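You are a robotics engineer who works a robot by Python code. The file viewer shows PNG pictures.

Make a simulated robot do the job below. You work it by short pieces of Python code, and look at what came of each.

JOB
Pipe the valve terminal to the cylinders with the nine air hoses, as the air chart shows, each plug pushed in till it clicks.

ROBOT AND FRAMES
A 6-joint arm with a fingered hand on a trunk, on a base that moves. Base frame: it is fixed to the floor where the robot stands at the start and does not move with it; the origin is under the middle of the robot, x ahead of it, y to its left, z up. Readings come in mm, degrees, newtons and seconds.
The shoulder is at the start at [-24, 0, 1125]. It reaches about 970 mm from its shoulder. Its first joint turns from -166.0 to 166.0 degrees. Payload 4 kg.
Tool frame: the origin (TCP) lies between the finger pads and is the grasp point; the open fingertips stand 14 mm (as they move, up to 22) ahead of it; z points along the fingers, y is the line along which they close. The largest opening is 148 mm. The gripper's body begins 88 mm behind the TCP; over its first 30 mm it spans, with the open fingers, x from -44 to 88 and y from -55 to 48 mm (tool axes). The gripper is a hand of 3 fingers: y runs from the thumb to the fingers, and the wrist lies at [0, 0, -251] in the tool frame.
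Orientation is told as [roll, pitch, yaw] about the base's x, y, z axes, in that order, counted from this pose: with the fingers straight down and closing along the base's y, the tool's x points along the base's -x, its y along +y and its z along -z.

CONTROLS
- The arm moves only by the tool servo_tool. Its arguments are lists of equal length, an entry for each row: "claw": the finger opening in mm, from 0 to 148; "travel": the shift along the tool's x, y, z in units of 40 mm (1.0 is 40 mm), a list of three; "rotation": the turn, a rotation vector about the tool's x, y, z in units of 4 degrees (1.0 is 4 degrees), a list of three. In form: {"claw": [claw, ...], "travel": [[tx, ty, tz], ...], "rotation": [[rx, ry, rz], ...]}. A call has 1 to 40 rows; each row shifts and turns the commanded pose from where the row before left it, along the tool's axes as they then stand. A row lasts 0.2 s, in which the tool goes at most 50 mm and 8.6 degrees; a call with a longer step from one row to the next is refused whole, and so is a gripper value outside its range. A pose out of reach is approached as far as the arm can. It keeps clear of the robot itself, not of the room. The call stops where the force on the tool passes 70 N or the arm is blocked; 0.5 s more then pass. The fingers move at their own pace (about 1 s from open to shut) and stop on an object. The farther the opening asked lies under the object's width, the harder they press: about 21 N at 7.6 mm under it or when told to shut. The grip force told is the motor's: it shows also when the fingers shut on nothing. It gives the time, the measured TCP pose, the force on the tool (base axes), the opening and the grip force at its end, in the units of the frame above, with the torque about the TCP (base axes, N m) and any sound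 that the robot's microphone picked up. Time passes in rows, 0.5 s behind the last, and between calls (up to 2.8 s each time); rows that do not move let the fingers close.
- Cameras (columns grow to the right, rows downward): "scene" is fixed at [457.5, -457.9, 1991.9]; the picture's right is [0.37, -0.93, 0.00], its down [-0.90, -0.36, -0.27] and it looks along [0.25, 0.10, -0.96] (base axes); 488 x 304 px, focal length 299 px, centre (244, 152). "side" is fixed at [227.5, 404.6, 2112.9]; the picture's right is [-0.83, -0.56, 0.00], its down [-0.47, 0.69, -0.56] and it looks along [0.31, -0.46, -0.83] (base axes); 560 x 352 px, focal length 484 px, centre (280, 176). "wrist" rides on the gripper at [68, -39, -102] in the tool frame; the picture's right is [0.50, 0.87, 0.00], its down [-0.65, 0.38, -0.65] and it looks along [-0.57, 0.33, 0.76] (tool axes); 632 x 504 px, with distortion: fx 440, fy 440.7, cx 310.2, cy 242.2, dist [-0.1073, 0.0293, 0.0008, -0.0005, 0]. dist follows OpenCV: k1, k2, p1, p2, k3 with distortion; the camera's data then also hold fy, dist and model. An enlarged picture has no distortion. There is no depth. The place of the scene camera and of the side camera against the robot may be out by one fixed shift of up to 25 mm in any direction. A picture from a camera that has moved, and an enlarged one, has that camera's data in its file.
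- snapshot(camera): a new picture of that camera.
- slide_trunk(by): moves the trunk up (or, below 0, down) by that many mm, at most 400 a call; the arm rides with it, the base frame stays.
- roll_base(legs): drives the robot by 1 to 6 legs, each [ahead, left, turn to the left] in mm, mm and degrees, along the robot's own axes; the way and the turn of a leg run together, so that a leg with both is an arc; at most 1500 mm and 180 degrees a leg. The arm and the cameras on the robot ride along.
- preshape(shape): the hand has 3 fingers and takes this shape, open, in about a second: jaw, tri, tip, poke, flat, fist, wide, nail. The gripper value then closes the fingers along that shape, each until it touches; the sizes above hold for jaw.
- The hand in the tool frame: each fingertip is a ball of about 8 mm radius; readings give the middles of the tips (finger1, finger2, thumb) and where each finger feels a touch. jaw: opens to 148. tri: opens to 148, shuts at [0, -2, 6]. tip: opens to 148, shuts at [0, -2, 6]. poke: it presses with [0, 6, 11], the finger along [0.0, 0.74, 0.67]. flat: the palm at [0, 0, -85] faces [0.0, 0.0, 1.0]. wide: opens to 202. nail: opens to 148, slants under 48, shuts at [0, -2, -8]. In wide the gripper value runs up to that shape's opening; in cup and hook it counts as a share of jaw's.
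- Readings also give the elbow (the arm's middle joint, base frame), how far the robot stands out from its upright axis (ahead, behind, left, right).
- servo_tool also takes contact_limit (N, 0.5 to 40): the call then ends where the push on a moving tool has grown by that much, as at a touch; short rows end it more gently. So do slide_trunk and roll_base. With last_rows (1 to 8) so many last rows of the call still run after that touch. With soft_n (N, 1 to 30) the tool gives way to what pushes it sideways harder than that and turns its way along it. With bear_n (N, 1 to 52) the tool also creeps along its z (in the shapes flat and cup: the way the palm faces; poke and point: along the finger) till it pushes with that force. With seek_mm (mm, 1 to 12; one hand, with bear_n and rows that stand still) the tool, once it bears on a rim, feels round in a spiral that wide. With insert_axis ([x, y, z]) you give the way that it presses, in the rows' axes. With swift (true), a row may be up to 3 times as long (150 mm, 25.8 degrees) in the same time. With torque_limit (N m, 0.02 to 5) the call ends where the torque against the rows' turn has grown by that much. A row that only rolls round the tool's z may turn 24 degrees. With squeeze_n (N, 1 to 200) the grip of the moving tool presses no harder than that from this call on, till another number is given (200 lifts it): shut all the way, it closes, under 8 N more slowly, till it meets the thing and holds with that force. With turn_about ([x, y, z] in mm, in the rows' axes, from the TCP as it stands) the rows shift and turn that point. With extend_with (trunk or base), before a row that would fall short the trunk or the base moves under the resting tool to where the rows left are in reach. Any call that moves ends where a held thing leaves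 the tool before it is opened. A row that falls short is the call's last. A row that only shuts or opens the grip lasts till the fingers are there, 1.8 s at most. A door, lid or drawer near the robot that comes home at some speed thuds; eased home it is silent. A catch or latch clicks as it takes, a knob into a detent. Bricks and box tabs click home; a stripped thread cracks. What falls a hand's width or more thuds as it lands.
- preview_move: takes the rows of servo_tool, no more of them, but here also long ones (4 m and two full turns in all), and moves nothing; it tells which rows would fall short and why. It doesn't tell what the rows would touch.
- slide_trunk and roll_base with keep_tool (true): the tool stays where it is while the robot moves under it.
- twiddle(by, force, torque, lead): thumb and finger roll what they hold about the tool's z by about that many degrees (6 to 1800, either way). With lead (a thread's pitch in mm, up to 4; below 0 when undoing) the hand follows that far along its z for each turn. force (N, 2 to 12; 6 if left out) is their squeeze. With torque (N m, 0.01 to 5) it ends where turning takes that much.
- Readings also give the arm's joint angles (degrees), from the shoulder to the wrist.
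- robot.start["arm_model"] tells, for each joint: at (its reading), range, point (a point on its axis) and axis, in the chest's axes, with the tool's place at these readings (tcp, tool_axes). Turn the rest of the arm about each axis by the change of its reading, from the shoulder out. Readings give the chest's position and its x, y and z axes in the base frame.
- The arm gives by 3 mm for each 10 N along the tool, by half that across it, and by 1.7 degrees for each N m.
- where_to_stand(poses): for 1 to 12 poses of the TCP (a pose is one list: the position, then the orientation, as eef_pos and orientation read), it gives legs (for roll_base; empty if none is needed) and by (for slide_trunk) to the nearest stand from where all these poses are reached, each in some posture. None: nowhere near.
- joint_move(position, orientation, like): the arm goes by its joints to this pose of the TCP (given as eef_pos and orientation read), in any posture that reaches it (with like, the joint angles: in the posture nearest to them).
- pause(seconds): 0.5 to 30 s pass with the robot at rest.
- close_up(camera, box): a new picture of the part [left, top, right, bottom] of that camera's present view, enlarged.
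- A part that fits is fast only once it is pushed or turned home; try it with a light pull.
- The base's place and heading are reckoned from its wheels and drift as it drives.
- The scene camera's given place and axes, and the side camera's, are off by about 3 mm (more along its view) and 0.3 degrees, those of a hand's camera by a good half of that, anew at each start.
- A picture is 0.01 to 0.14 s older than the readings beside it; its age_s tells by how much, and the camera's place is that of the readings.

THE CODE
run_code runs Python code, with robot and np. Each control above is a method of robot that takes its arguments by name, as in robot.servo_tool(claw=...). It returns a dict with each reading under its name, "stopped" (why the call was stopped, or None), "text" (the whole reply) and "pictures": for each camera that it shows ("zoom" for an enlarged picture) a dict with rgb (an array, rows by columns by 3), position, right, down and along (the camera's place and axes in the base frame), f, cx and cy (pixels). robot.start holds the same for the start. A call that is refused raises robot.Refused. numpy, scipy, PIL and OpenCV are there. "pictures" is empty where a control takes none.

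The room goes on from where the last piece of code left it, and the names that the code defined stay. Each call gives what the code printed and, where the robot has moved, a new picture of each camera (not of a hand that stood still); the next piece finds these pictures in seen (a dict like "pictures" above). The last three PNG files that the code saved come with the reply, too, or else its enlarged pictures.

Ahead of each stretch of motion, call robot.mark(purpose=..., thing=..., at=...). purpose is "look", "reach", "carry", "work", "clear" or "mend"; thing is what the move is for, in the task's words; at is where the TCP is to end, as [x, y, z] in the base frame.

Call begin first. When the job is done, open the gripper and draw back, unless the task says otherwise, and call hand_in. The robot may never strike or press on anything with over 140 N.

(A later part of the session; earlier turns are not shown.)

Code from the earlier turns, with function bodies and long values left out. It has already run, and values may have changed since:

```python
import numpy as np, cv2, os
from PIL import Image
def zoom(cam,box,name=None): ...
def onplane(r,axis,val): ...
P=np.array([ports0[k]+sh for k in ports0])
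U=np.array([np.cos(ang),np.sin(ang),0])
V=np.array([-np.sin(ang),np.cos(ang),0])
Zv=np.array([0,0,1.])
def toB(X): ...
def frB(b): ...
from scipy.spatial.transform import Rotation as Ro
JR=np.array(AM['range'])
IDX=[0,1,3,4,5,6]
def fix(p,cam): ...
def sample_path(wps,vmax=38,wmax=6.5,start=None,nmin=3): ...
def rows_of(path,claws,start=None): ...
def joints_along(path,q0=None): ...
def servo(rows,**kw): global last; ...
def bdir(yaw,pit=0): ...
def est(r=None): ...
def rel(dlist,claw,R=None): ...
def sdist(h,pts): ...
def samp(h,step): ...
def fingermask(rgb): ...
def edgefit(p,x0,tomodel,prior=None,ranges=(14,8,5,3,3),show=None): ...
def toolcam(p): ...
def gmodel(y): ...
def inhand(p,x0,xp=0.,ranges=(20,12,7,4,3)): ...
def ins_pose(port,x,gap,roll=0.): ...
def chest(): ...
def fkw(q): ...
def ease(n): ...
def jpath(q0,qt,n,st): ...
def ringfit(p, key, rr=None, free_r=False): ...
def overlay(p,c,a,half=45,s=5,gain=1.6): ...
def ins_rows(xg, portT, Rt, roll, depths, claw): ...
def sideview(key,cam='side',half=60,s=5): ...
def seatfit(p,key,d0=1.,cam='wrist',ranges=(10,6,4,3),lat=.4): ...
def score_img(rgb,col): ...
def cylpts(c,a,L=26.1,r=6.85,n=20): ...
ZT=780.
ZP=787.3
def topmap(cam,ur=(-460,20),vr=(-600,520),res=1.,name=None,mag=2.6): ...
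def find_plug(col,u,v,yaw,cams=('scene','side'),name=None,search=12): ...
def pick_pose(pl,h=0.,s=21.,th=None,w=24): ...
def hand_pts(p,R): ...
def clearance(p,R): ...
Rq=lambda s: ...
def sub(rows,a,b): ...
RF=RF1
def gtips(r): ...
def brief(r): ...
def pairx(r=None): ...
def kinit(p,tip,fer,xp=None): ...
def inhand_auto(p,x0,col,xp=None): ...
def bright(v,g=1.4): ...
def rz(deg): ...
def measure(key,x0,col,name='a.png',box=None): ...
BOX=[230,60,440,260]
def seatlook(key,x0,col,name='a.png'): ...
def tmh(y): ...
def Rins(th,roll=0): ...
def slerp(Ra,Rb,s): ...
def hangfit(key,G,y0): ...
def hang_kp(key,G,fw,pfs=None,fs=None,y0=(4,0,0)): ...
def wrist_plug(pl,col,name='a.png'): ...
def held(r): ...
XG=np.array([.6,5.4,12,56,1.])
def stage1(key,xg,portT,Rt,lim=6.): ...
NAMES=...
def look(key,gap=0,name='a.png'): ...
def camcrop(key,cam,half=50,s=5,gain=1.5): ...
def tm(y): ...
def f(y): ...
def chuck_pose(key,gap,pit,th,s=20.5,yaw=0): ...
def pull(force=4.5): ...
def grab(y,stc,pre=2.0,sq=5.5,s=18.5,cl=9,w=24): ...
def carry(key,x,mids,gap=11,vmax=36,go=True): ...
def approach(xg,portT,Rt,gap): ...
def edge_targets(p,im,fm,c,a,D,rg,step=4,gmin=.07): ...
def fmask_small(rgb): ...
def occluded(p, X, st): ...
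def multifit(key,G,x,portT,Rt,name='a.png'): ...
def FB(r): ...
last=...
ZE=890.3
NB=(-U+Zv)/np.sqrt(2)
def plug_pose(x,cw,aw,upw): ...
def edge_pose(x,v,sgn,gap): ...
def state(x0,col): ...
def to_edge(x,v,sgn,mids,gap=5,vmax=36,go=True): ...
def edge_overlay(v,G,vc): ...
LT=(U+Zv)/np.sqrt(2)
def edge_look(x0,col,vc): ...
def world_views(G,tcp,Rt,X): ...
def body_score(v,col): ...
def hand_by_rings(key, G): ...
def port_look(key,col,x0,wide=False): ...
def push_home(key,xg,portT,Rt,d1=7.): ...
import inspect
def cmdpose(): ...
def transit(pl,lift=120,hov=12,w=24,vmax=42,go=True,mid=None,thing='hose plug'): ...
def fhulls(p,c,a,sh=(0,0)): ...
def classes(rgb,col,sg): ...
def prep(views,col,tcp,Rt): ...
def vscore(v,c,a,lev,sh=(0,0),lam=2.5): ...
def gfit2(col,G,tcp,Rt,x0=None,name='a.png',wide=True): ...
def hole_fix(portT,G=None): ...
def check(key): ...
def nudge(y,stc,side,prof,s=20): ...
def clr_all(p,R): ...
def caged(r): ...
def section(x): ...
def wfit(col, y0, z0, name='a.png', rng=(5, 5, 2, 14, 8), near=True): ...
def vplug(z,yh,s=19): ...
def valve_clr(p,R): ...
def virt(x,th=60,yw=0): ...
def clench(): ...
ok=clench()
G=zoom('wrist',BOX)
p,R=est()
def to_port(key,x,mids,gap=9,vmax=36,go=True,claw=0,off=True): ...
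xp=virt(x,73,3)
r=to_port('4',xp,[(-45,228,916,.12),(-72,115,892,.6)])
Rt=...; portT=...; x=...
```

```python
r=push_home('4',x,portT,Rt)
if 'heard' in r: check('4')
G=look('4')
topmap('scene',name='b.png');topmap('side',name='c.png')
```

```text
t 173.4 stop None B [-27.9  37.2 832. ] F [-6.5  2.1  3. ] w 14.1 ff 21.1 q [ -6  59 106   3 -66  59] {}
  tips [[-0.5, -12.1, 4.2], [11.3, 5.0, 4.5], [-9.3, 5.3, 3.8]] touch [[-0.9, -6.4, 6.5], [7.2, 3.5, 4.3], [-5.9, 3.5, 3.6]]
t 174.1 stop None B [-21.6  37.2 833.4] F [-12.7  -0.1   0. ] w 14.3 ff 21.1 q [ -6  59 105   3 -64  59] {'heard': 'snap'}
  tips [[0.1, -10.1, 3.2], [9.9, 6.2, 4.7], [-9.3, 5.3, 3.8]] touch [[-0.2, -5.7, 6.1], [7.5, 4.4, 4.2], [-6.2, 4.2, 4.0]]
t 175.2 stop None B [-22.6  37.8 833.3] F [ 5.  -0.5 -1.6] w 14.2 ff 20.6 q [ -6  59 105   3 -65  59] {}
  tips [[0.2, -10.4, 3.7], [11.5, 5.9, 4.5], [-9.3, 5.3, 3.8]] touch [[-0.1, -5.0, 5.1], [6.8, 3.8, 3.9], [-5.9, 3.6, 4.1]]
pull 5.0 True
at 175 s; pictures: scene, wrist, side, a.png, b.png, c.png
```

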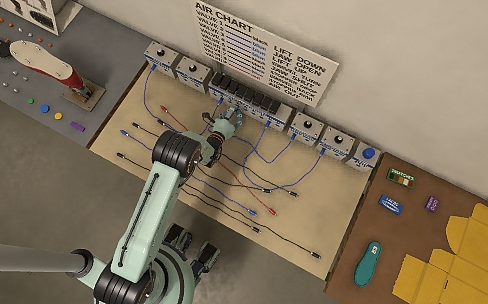

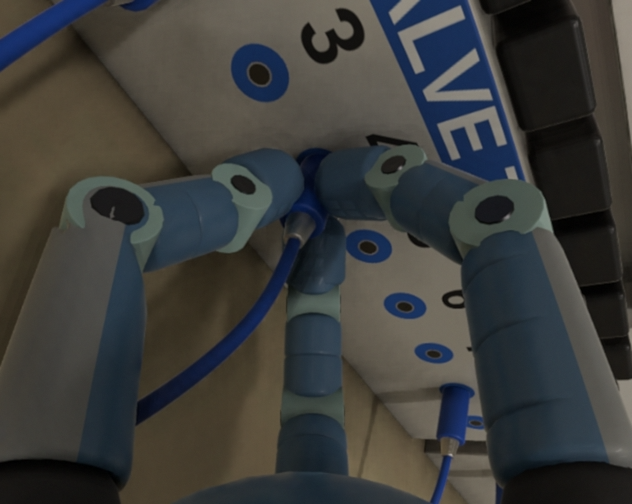

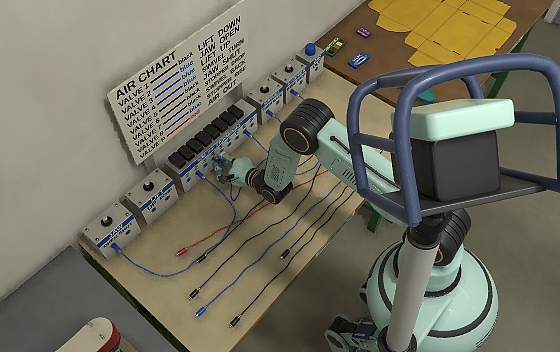

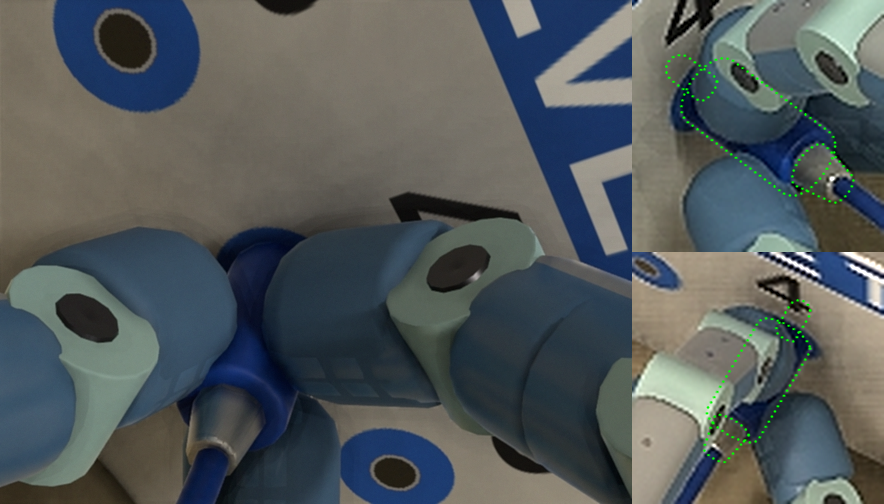

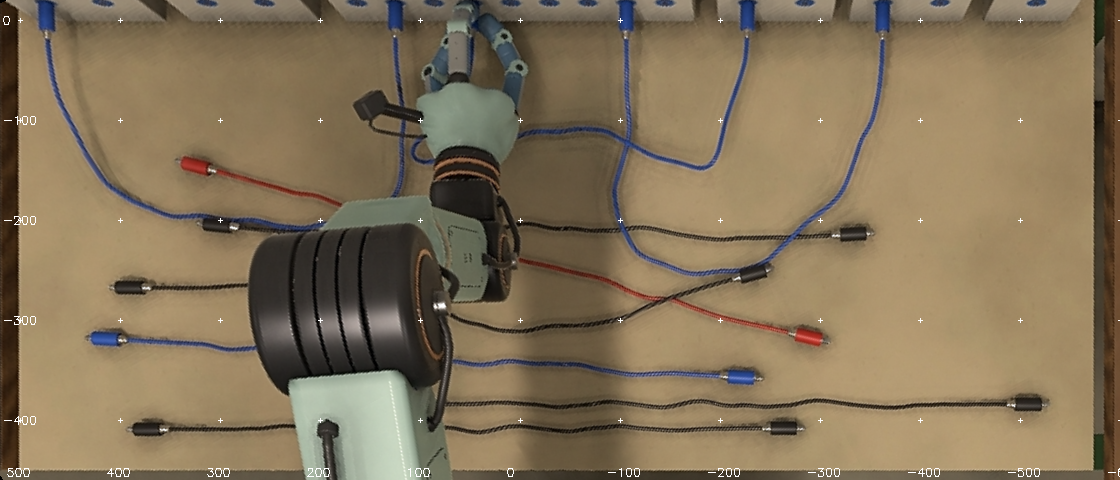

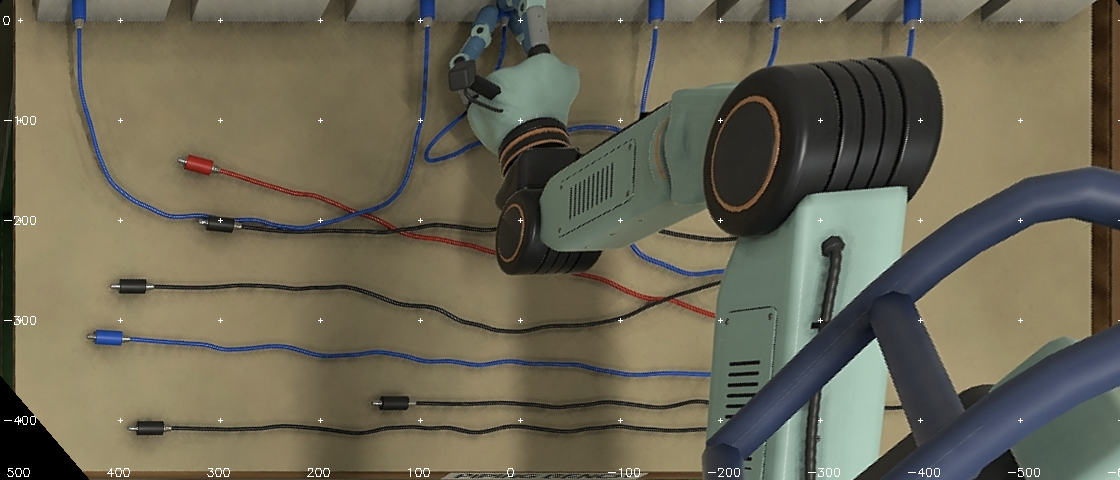

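```python
pl=find_plug('K',-204,300,88,name='a.png',search=8)
transit(pl,go=False);
print(JR[IDX] if hasattr(JR,'shape') else JR)
```

```text
scene [-204.3  300.8   87.8] fill 0.51 edge [-205.4  299.8   88.4] [0.7, 0.64, 0.34] [4, 19, 4]
side [-205.5  301.4   81.9] fill 0.56 edge [-205.7  300.7   83. ] [0.47, 0.04, 0.45] [8, 29, 8]
16 jmin [-12.  42.  99. -88. -69.  59.   0.] jmax [ -0.  59. 120.   3. -51.  83.   0.] dq [ 2.  6.  5. 10.  3.  5.  0.] clear 45 72
[[-164.  164.]
 [ -84.  118.]
 [   2.  147.]
 [-164.  164.]
 [-115.  115.]
 [-172.  172.]]
at 175 s; pictures: a.png
```

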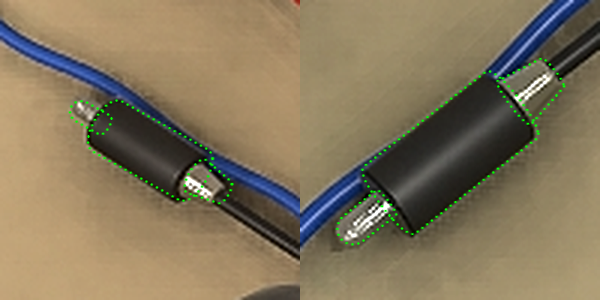

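```python
robot.mark(purpose='clear',thing='hose plug in port 4',at=(est()[0]-U*24).tolist())
pl=np.array([-205.5,300.5,84.])
r=transit(pl,hov=13,thing='black hose, left plug')
y,stc=wrist_plug(pl,'K')
```

```text
15 jmin [-12.  42. 101. -86. -69.  59.   0.] jmax [ -0.  59. 120.   3. -51.  82.   0.] dq [ 3.  6.  6. 11.  3.  5.  0.] clear 47 76
t 178.6 stop None B [-206.3  292.1  813.1] F [-0.1  0.3 -0.3] w 23.0 ff 0.0 q [-12  54 101 -86 -51  82] {}
  tips [[0.8, -19.4, 5.2], [17.6, 10.9, 5.8], [-16.7, 10.1, 6.3]] touch []
[-206.   291.8  813.2] [-206.3  292.8  813. ]
wrist plug [-204.7  302.    84.    -0.9] [0.1 0.1 0.1 0.2] [1.63, 0.39, 0.43] [22, 84, 31] vs [-205.5  300.5   84. ]
at 179 s; pictures: scene, wrist, side, a.png
```

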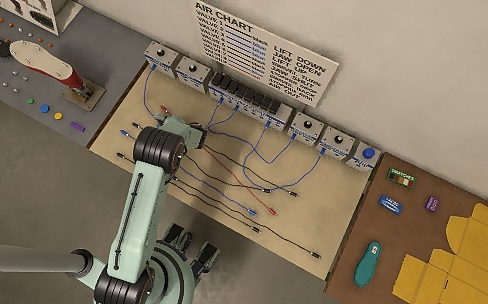

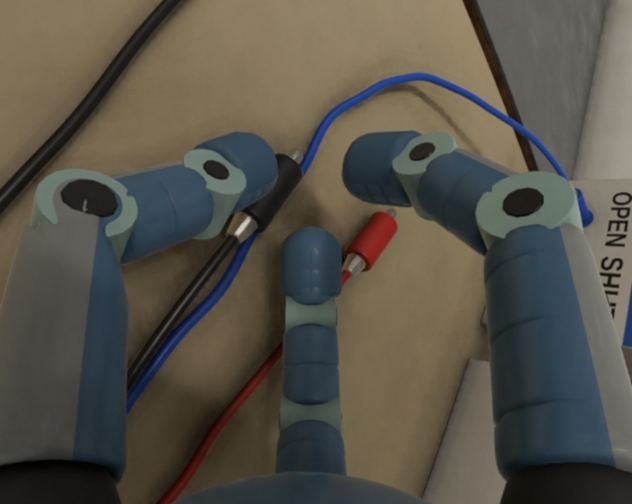

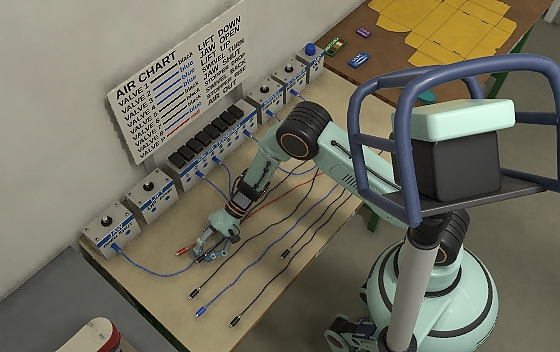

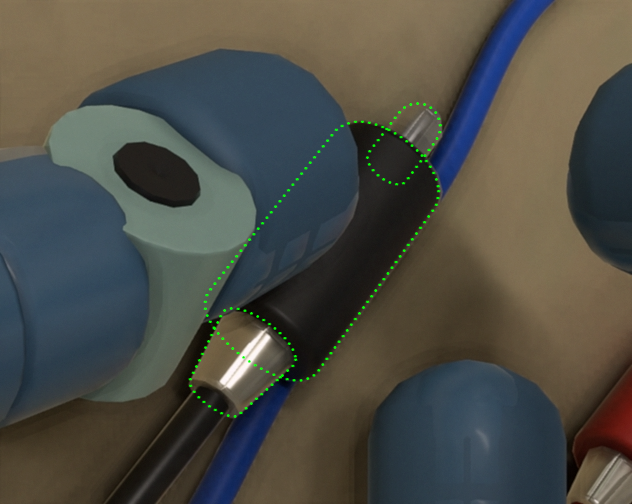

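```python
robot.mark(purpose='reach',thing='black hose, left plug (free it from the blue hose)',at=(pick_pose(y,4,s=20)[0]-U*29).tolist())
r=nudge(y,stc,1,[(1,8.5),(7,6),(15,5.5),(23,5),(29,4.5)])
y,stc=wrist_plug(y[:3]+[-23,2.5,0],'K')
```

```text
t 180.4 stop None B [-233.8  295.1  803.4] F [ 0.1  0.7 -0.1] w 23.0 ff 0.0 q [-13  54 105 -81 -51  76] {}
  tips [[0.8, -19.4, 5.2], [17.4, 9.3, 6.6], [-16.7, 10.1, 6.3]] touch []
wrist plug [-229.4  299.9  106.3    2.5] [0.2 0.2 0.2 0.3] [1.08, 1.17, 1.24] [21, 73, 16] vs [-227.7  304.5   84. ]
at 180 s; pictures: scene, wrist, side, a.png
```

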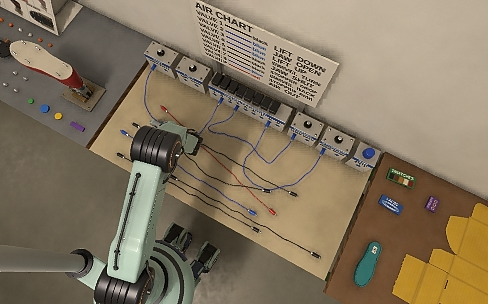

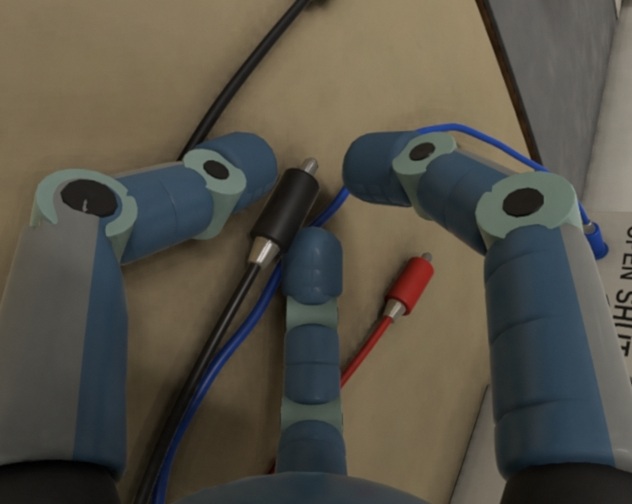

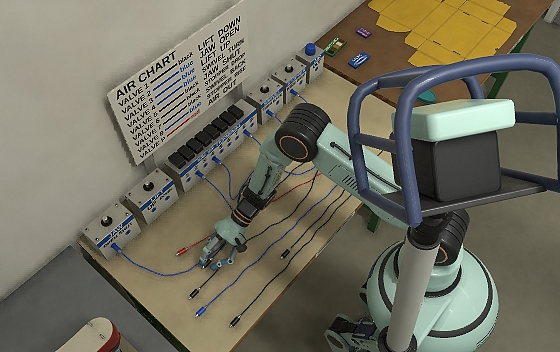

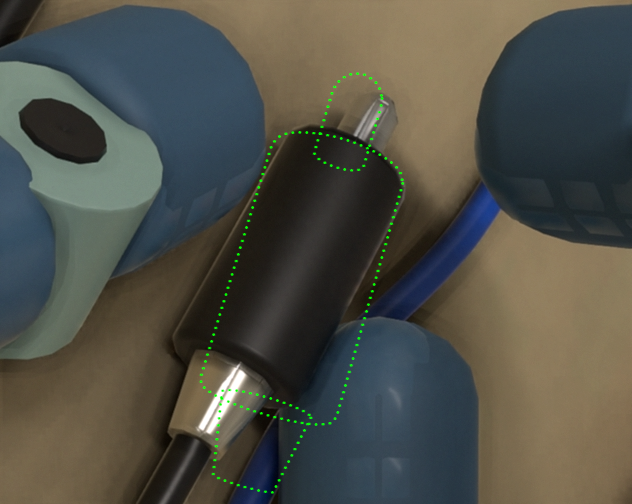

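```python
z=wfit('K',[-230,302,92],ZP-.4,rng=(5,6,2,14,4))
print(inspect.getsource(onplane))
G=zoom('wrist',[150,110,440,400]);pf=fix(G,'wrist');sb,fin=classes(G['rgb'],'B',1.)
ys,xs=np.nonzero(cv2.erode((sb>.5).astype(np.uint8),np.ones((3,3))));P=np.array([toB(onplane(pf,(a+.5,b+.5),ZT+2)) for a,b in zip(xs[::3],ys[::3])])
for v in range(230,360,8):
    m=abs(P[:,1]-v)<2
    if m.any(): print(v,P[m,0].mean().round(1),end=' | ')
p,R=est();print([toB(p+R@np.array(t)).round(1) for t in last['fingertips']])
Image.fromarray(bright(G['rgb'])).save('b.png')
```

```text
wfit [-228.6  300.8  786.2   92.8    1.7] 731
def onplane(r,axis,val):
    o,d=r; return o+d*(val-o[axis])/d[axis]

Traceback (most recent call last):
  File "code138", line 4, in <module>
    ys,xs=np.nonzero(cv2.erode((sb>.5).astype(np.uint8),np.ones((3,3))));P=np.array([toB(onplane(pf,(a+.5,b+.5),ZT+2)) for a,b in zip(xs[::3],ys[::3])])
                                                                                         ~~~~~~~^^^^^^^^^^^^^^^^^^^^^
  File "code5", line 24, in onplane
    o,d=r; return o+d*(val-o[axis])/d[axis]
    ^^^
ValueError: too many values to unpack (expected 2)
at 180 s; pictures: a.png
```

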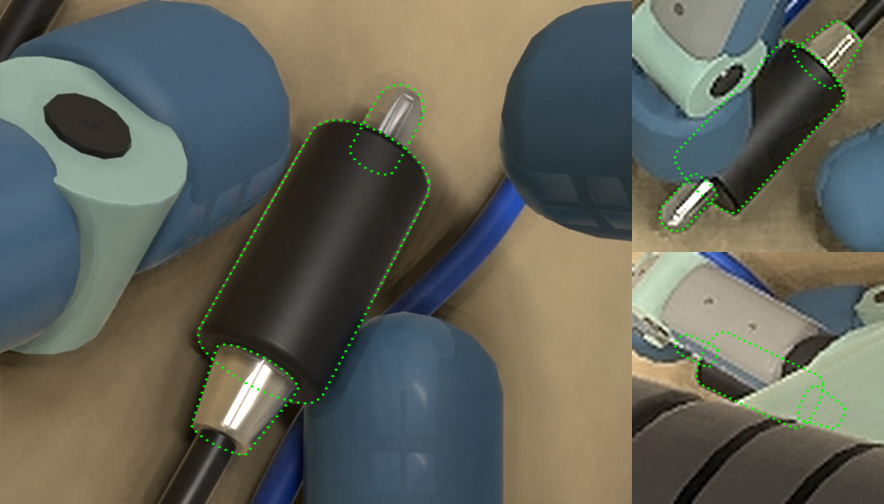

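```python
def trace(pf,m,zz=ZT+2):
    ys,xs=np.nonzero(m);d=pf['along']+np.outer((xs+.5-pf['cx'])/pf['f'],pf['right'])+np.outer((ys+.5-pf['cy'])/pf['f'],pf['down']);o=pf['position']
    return toB(o+d*((zz-o[2])/d[:,2])[:,None])
P=trace(pf,cv2.erode((sb>.5).astype(np.uint8),np.ones((3,3))))
for v in range(230,360,8):
    m=abs(P[:,1]-v)<2
    if m.any(): print(v,P[m,0].mean().round(1),end=' | ')
p,R=est();print([toB(p+R@np.array(t)).round(1) for t in last['fingertips']])
Image.fromarray(bright(G['rgb'])).save('b.png')
```

```text
238 -219.3 | 246 -220.0 | 254 -218.9 | 262 -216.8 | 270 -215.4 | 278 -215.3 | 286 -216.0 | 310 -209.6 | 318 -207.2 | 326 -206.2 | [array([-231.5,  311.2,  816.8]), array([-216.3,  294.7,  792.2]), array([-250.3,  297.4,  791.6])]
at 180 s; pictures: b.png
```

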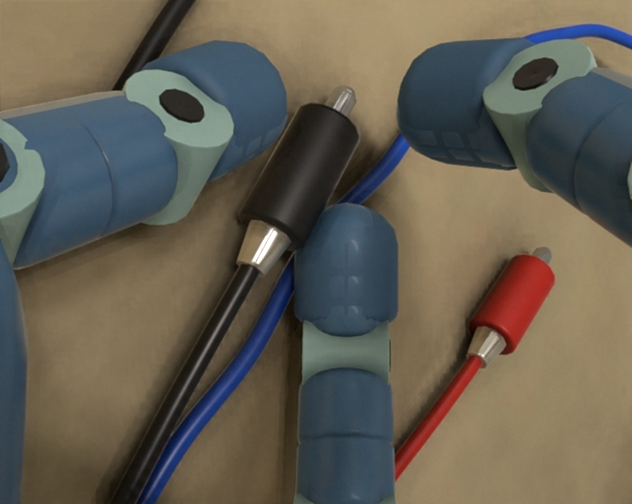

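```python
stc=est();path=[]
for u,h,yw in [(-236,5,86),(-239,4,89),(-240.5,2,92),(-240.5,0,94),(-240.5,-1.4,94)]:
    path.append(pick_pose([u,301.8,yw],h,s=19,w=21))
robot.mark(purpose='reach',thing='black hose, left plug',at=path[-1][0].tolist())
r=servo(rows_of(path,[24,24,20.5,20.5,20.5],stc),contact_limit=8)
z=wfit('K',[-239,302,95],ZP-.4,rng=(5,5,2,14,4))
p,R=est();print([toB(p+R@np.array(t)).round(1) for t in last['fingertips']])
```

```text
t 181.9 stop None B [-240.5  296.   799.6] F [-1.1 -1.2  5.1] w 19.4 ff 0.1 q [-13  56  99 -95 -54  81] {}
  tips [[0.5, -18.1, 5.9], [14.2, 7.5, 4.6], [-14.6, 8.5, 6.8]] touch [None, None, [-12.7, 14.0, 15.4]]
wfit [-240.3  299.3  787.1   96.3    1. ] 826
[array([-241.3,  311. ,  810.8]), array([-226.6,  296.4,  790.4]), array([-255.4,  295.8,  788.3])]
at 182 s; pictures: scene, wrist, side, a.png
```

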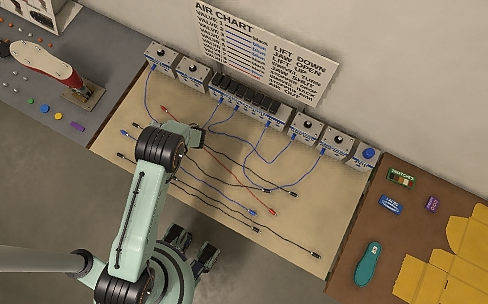

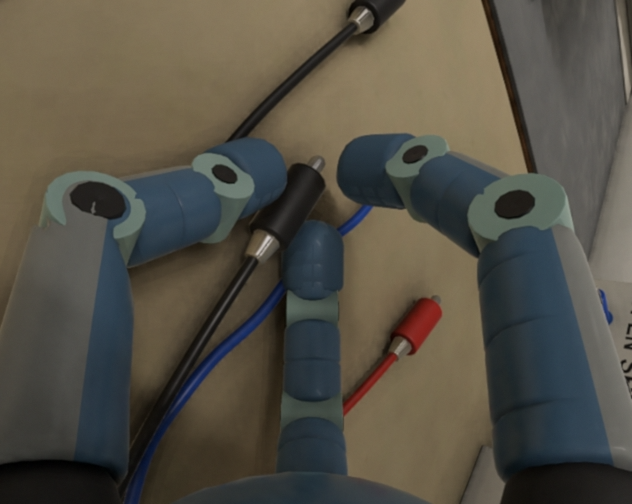

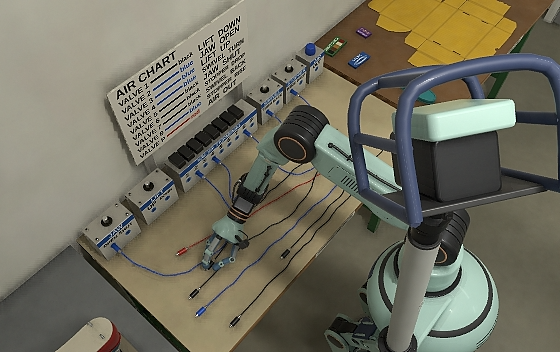

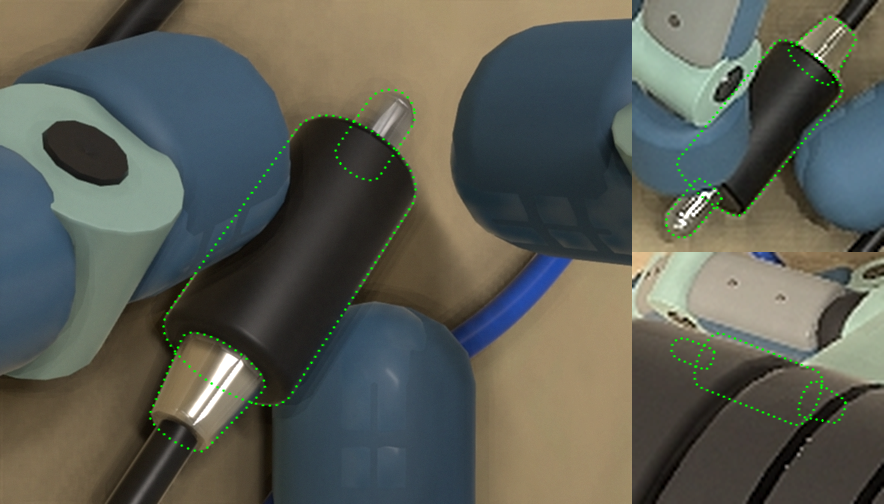

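```python
a=bdir(96)
r=servo(rel([-a*1.5+Zv*2,-a*1.5-Zv*1,-Zv*1.5,[0,0,0],[0,0,0]],[20.5,20.5,15,9,9]),squeeze_n=5);print(held(r))
xa,v=state(XG,'K');Image.fromarray(v).save('a.png')
```

```text
t 183.7 stop None B [-240.9  293.5  798.2] F [ 0.1 -0.   0.3] w 18.4 ff 4.8 q [-12  56  99 -95 -54  81] {}
  tips [[0.7, -9.4, 3.8], [12.5, 6.0, 4.3], [-12.9, 7.8, 5.0]] touch [None, [6.7, 8.5, 5.0], [-7.2, 8.2, 5.8]]
True
inhand [ 0.17  6.21 11.25 56.11 -3.75] sd [0.29 0.22 0.48 0.65 0.48] [0.37, 0.37, 0.11] [15, 27, 25] tip [-1.3  -6.22 29.75]
  pair up 3.1 s 18.9; third up 17.1 s 10.5
at 184 s; pictures: scene, wrist, side, a.png
```

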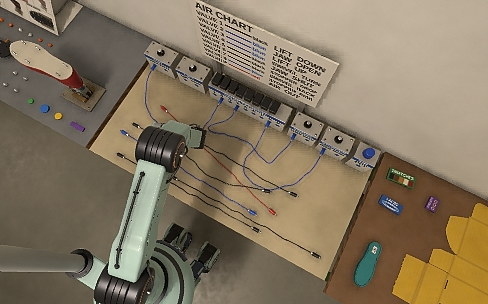

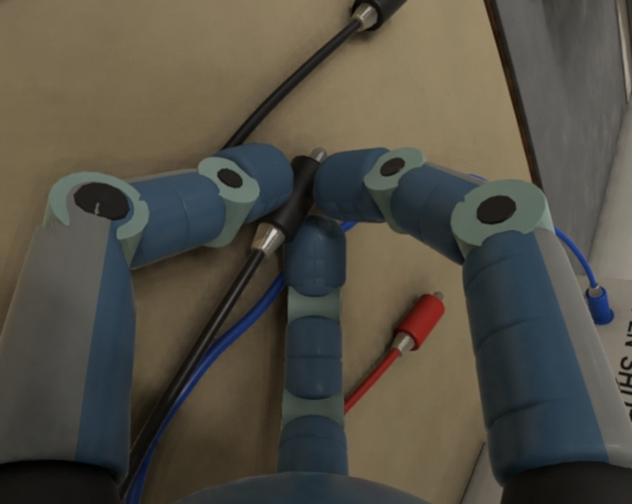

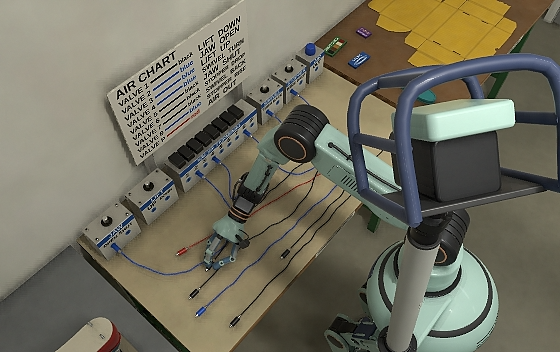

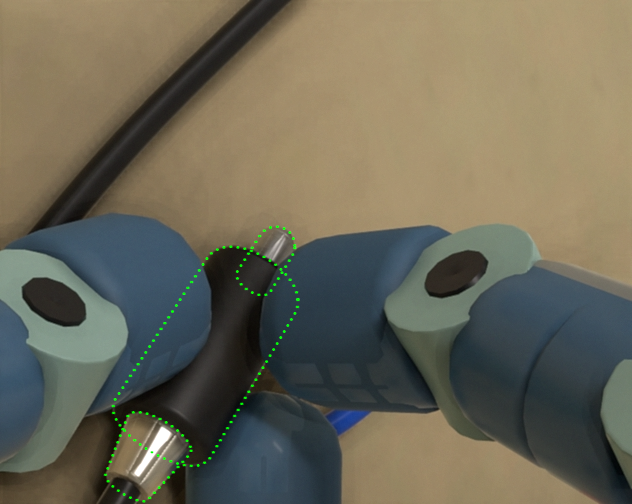

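```python
def to_edge(x,v,sgn,mids,gap=4,vmax=36,go=True,dip=0,thing='hose plug',sq=3.5):
    p0,Ra=est();sc_=cmdpose();pt,Rt=edge_pose(x,v,sgn,gap)
    rv=Ro.from_matrix(Rt@Ra.T).as_rotvec();Rs=lambda f:Ro.from_rotvec(rv*f).as_matrix()@Ra
    wp=[(p0+Zv*18,Ra)]+[(frB(m[:3]),Rs(m[3])) for m in mids]+[(pt+NB*22,Rs(.97)),(pt,Rt)]
    path,fr=sample_path(wp,vmax=vmax,wmax=8,start=(p0,Ra))
    if dip: path=[(sc_[0]-Zv*dip,Ra)]*2+path
    J=joints_along(path);vc=min(valve_clr(*q) for q in path)
    print(len(path),'jmin',J.min(0).round(),'jmax',J.max(0).round(),'dq',np.abs(np.diff(J,axis=0)).max(0).round(),'clear',[clearance(*q)[0] for q in path][-6:],'valves',vc)
    if not go: return
    assert J[:,6].max()<1 and np.abs(np.diff(J,axis=0)).max()<25 and np.abs(J[:,3]).max()<160 and np.abs(J[:,5]).max()<168 and vc>10
    robot.mark(purpose='carry',thing=thing+' (to seat it in the fingers on the block edge)',at=pt.tolist())
    r=servo(rows_of(path,9,sc_),squeeze_n=sq);print(toB(est()[0]).round(1),toB(pt).round(1));return r
def edge_err(x):
    p,R=est();c,a,_=gmodel(x);pr=np.mean(last['fingertips'][1:],0);q=c+a*((pr-c)@a);cb=toB(p+R@q)-[0,0,ZE]
    up=RF@np.array([0,-1.,0]);up-=a*(up@a);up/=np.linalg.norm(up)
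    return (cb[2]-cb[0])/2**.5-6.85,(cb[0]+cb[2])/2**.5,(pr-c)@up
xv=virt(xa,58,0)
r=to_edge(xv,255,1,[(-185,280,875,.35),(-80,255,930,.8)],gap=3.5,dip=2.2,thing='black hose plug')
xc=edge_look(xa,'K',255);section(xc);print(np.round(edge_err(xc),1))
```

```text
13 jmin [-12.  46.  76. -96. -55.  52.   0.] jmax [ -6.  58. 102. -82. -52.  82.   0.] dq [1. 4. 6. 3. 1. 7. 0.] clear [92, 72, 45, 15, -7, -10] valves 23
t 187.0 stop None B [-16.  246.2 904.3] F [ 0.3 -0.2  0.4] w 13.2 ff 4.1 q [ -5  58  76 -82 -55  52] {}
  tips [[-0.7, -9.3, 2.6], [11.9, 6.0, 4.6], [-12.3, 7.5, 5.9]] touch [None, [7.3, 7.3, 5.9], [-5.7, 8.1, 6.0]]
[-16.1 245.9 904.3] [-15.8 248.7 905.3]
inhand [ 0.84  6.61 12.22 58.52  2.85] sd [0.24 0.17 0.38 0.54 0.34] [0.52, 0.46, 0.43] [11, 33, 24] tip [ 1.95 -5.04 31.25]
  pair up 3.5 s 19.0; third up 18.6 s 12.9
gap 2.4 lat -0.6 dir [0.04 1.   0.03]
plug(u,z-ZE) [-6.9, 6.1] tips [[-21.2, 18.1], [-2.3, 17.1], [-18.0, -1.4]] angle,dist [(87, 18.6), (20, 12.2), (13, 13.0)]
[ 2.4 -0.9  3.5]
at 187 s; pictures: scene, wrist, side, a.png
```

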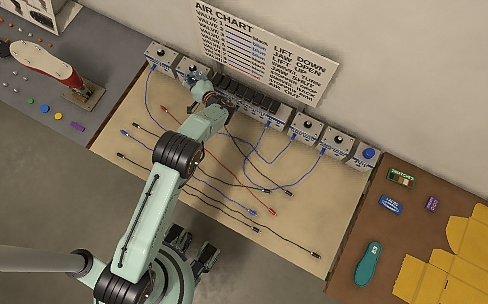

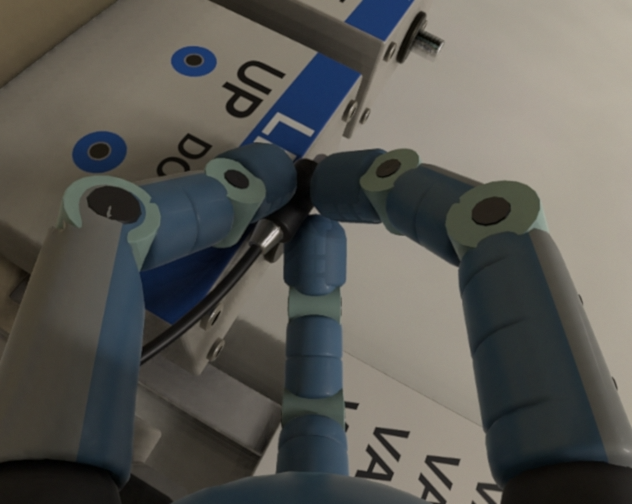

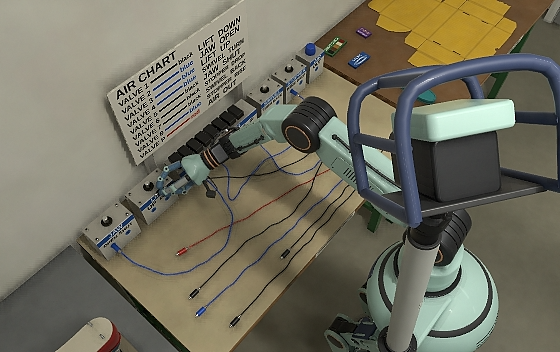

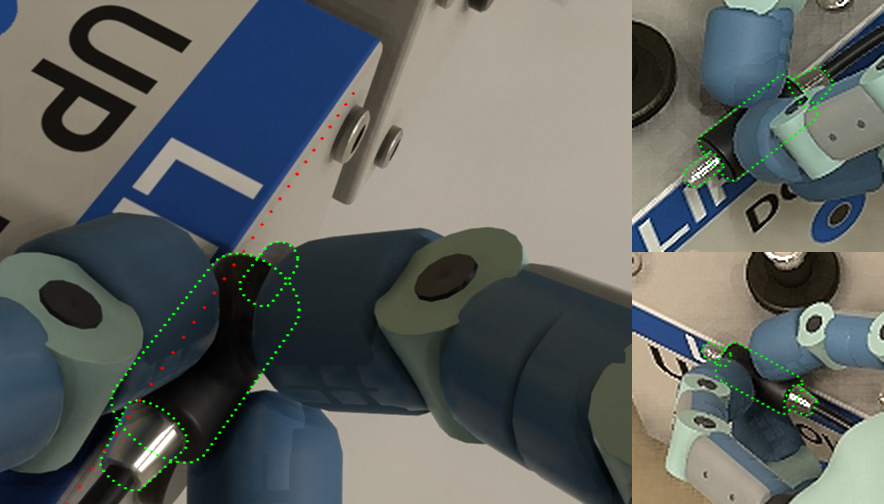

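```python
def seat(xc,col,extra=8.3,sq=2.6):
    g,l,u=edge_err(xc);d=g+u+extra;n=int(np.ceil(d/3.4))
    robot.mark(purpose='work',thing='hose plug (seat it in the fingers)',at=(est()[0]-NB*(d-3)).tolist())
    r=servo(rel([-NB*d/n-LT*l]+[-NB*d/n]*(n-1),9),squeeze_n=sq);caged(r)
    G=zoom('wrist',BOX);p,R=est();x=gfit2(col,G,p,R);section(x);return x
x=seat(xc,'K')
```

```text
t 188.5 stop None B [ -5.3 245.9 897.9] F [-3.6 -1.2  8. ] w 12.3 ff 2.7 q [ -5  60  72 -83 -55  53] {}
  tips [[2.4, -13.2, 6.0], [15.7, 4.8, 6.4], [-10.1, 6.1, 5.1]] touch [[2.2, -9.7, 10.6], [8.9, 4.0, 6.0], [-6.7, 9.3, 10.4]]
pair below [0.8, -3.2] top True
gfit2 [ 2.7 -1.   9.1 58.6 -0.5] z [ 1.3 -1.9  0.1 58.6 -0.5 -0.3  0.4  0.6  0.5] score 596 finger s [9.3, 18.4, 20.0] tip [  2.5 -12.7  28.1]
plug(u,z-ZE) [-0.4, 6.8] tips [[-9.1, 15.1], [11.3, 13.5], [-6.7, -5.1]] angle,dist [(88, 12.0), (-15, 13.4), (-18, 13.5)]
at 189 s; pictures: scene, wrist, side, a.png
```

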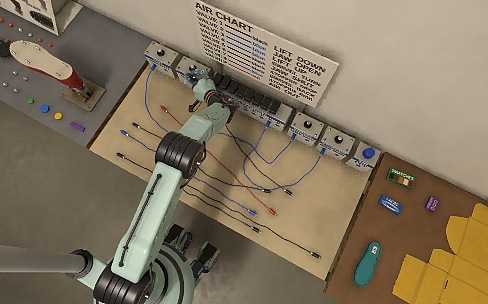

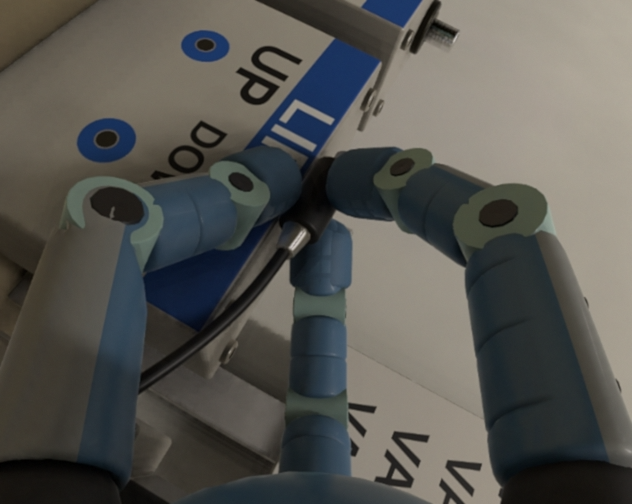

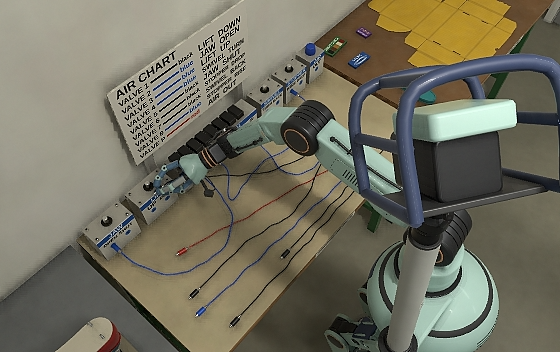

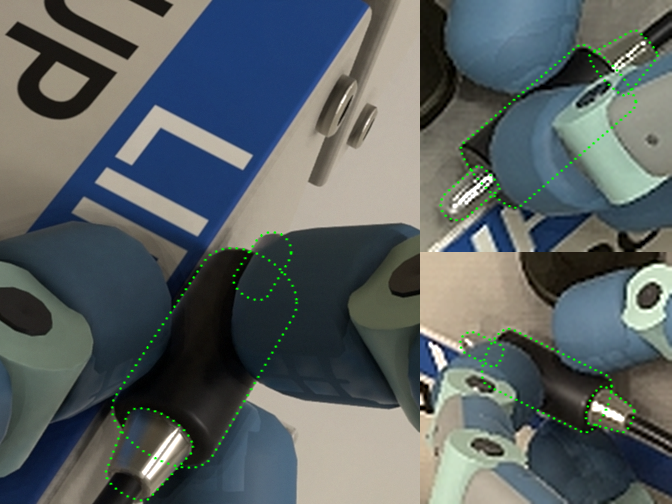

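```python
r=servo(rel([[0,0,0],-U*.5,-U*.5],[0]*3),squeeze_n=16);caged(r)
G=zoom('wrist',BOX);p,R=est();x=gfit2('K',G,p,R);section(x)
```

```text
t 189.9 stop None B [ -6.9 246.5 899.1] F [-1.2  0.4  7.7] w 13.0 ff 15.7 q [ -5  60  73 -83 -55  53] {}
  tips [[1.3, -11.6, 5.1], [13.0, 4.6, 5.4], [-9.6, 6.0, 4.5]] touch [[2.8, -7.9, 10.8], [9.7, 4.7, 5.8], [-5.0, 5.4, 4.2]]
pair below [-0.0, 0.6] top True
gfit2 [ 2.4  0.2  8.8 60.9  2.5] z [-0.2  0.8  2.1 60.9  2.5 -0.4  0.5  0.4  0.3] score 536 finger s [10.5, 17.7, 20.1] tip [  3.4 -10.7  28.3]
plug(u,z-ZE) [-1.3, 7.0] tips [[-10.6, 14.6], [7.6, 13.0], [-7.9, -3.5]] angle,dist [(86, 12.1), (-13, 11.0), (-13, 12.1)]
at 190 s; pictures: scene, wrist, side, a.png
```

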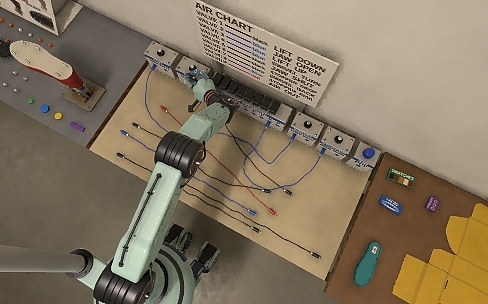

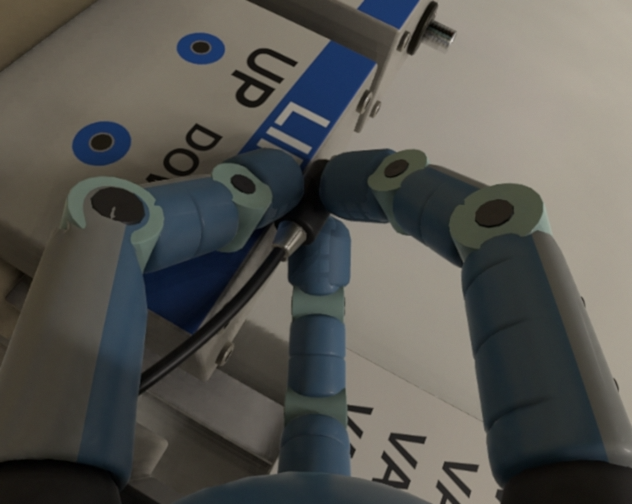

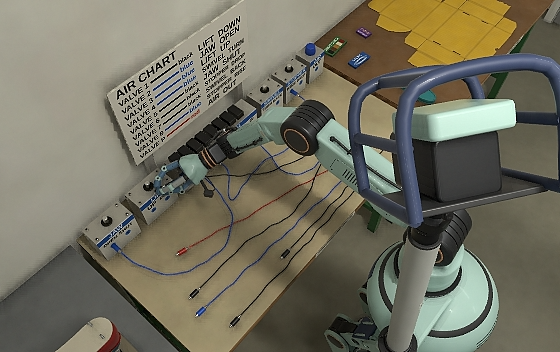

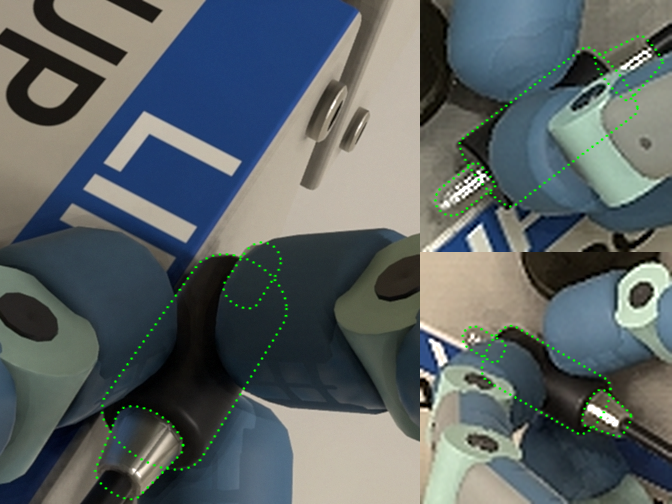

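```python
r=servo(rel([-U*.3+Zv*.3]*4,9),squeeze_n=1.5);caged(r)
G=zoom('wrist',BOX);p,R=est();x=gfit2('K',G,p,R);section(x)
```

```text
t 192.1 stop None B [ -5.7 246.  898.7] F [-0.9 -1.3  5.6] w 12.1 ff 2.1 q [ -5  60  73 -83 -55  53] {}
  tips [[1.2, -12.3, 6.7], [15.2, 4.6, 6.5], [-11.5, 6.2, 6.6]] touch [[2.0, -6.5, 8.8], [8.8, 4.0, 6.3], [-5.5, 6.6, 5.5]]
pair below [0.6, -0.4] top True
gfit2 [ 3.  -0.3  9.8 64.1  4.4] z [ 1.  -0.   3.2 64.1  4.4 -0.3 -0.   0.7  0.3] score 576 finger s [10.7, 17.1, 19.8] tip [  4.7 -10.1  29.8]
plug(u,z-ZE) [-0.7, 6.5] tips [[-10.3, 13.5], [9.7, 13.4], [-8.1, -6.6]] angle,dist [(83, 12.2), (-16, 12.9), (-16, 14.8)]
at 192 s; pictures: scene, wrist, side, a.png
```

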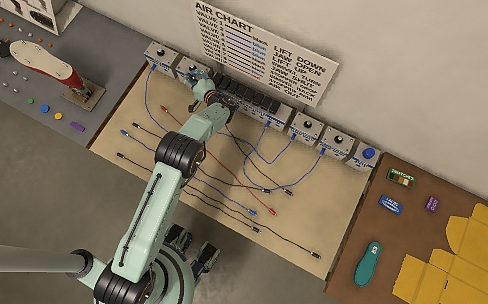

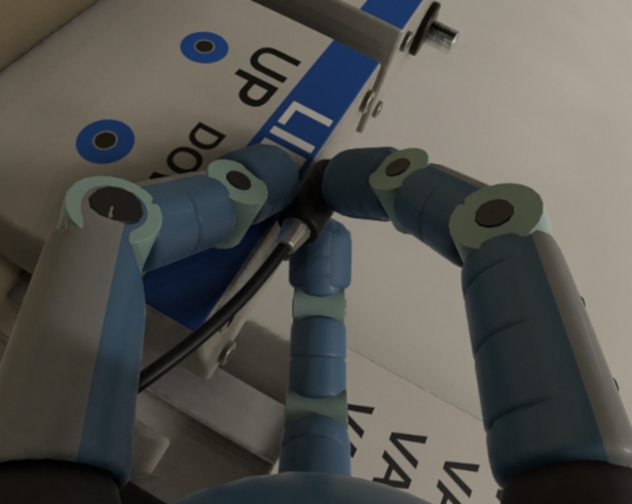

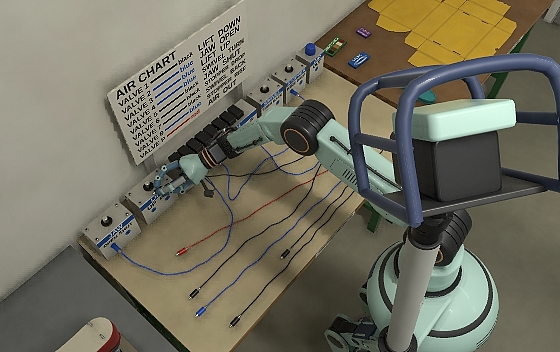

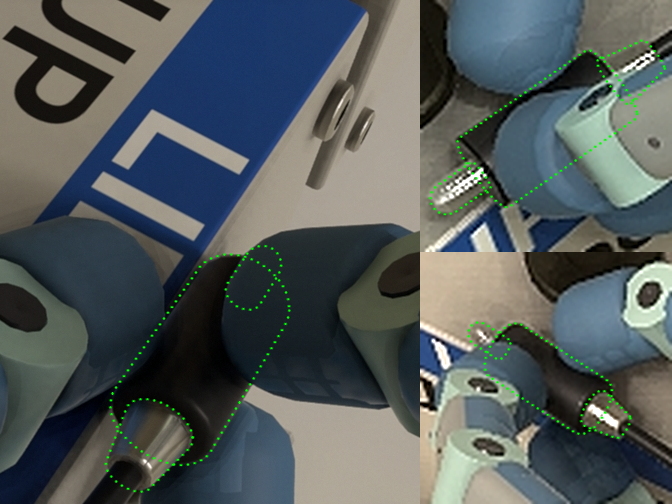

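```python
r=servo(rel([Zv*2.5-U*1.5,-V*5-U*1,-V*5,-Zv*1,-Zv*1,[0,0,0],[0,0,0]],[9,9,9,16.5,16.5,9,9]),squeeze_n=2.5);caged(r)
G=zoom('wrist',BOX);p,R=est();x=gfit2('K',G,p,R);section(x)
```

```text
t 193.9 stop None B [ -8.  237.7 896.3] F [-0.3  0.6  2.3] w 14.9 ff 2.0 q [ -4  60  74 -84 -56  52] {}
  tips [[-1.0, -13.7, 6.1], [14.6, 6.9, 6.7], [-12.2, 7.0, 4.9]] touch [[1.1, -7.9, 8.1], [8.5, 4.9, 6.7], [-5.2, 5.4, 3.5]]
pair below [2.0, 1.6] top True
gfit2 [ 2.8 -1.7  9.7 60.8  8.6] z [ 0.7 -0.2  4.2 60.8  8.6 -0.3  0.4  0.3  0.4] score 646 finger s [10.9, 18.0, 23.6] tip [  6.1 -12.5  29. ]
plug(u,z-ZE) [-4.0, 5.4] tips [[-15.3, 11.4], [8.5, 9.8], [-11.1, -8.6]] angle,dist [(76, 13.0), (-30, 14.1), (-17, 14.5)]
at 194 s; pictures: scene, wrist, side, a.png
```

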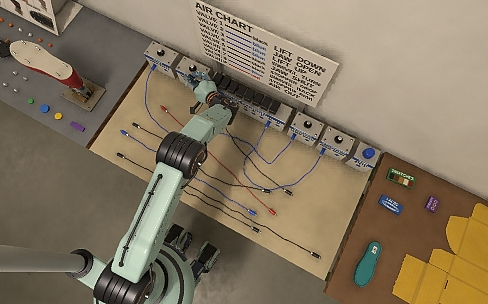

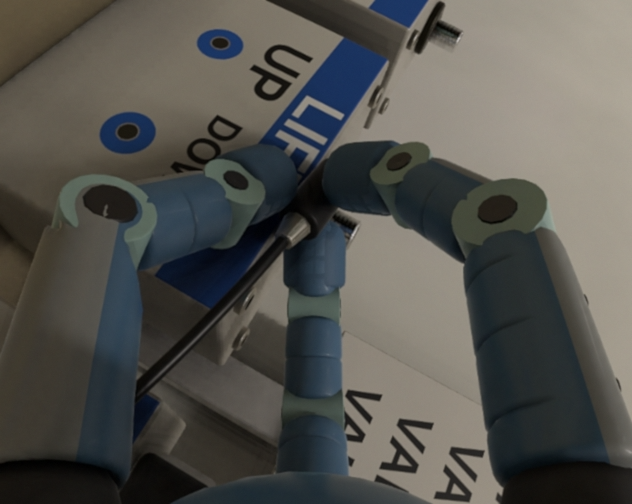

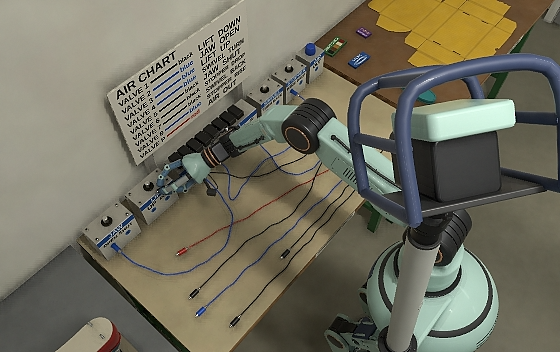

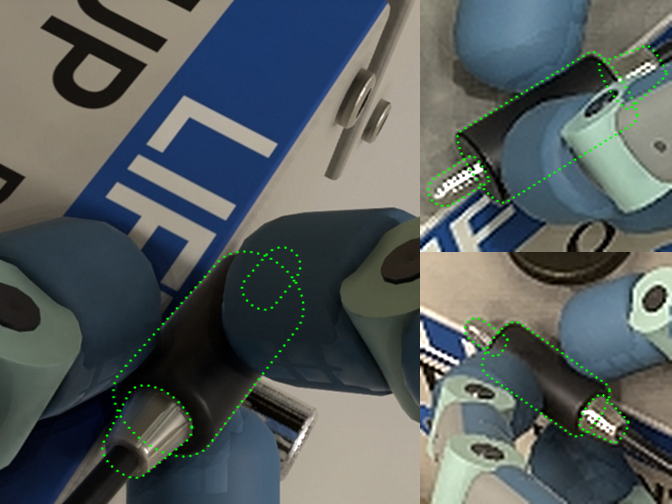

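```python
r=servo(rel([[0,0,0],[0,0,0],NB*.5],[0]*3),squeeze_n=16);caged(r)
G=zoom('wrist',BOX);p,R=est();x=gfit2('K',G,p,R);section(x)
```

```text
t 195.0 stop None B [-10.5 238.7 898. ] F [-0.   1.9  3.3] w 12.9 ff 16.2 q [ -4  60  74 -84 -56  52] {}
  tips [[-0.4, -12.1, 4.3], [13.5, 4.7, 5.4], [-8.9, 6.0, 4.2]] touch [[2.2, -8.2, 9.8], [8.4, 4.3, 4.7], [-4.3, 3.6, 2.4]]
pair below [0.4, 2.3] top True
gfit2 [ 2.9 -1.6  9.1 65.7  7.9] z [ 0.2  0.4  3.9 65.7  7.9 -0.3 -0.1  1.   0.2] score 554 finger s [13.5, 17.5, 22.1] tip [  5.9 -10.7  29.3]
plug(u,z-ZE) [-5.5, 6.8] tips [[-16.0, 12.6], [4.4, 11.9], [-11.1, -4.3]] angle,dist [(78, 12.0), (-24, 12.1), (-21, 11.7)]
at 195 s; pictures: scene, wrist, side, a.png
```

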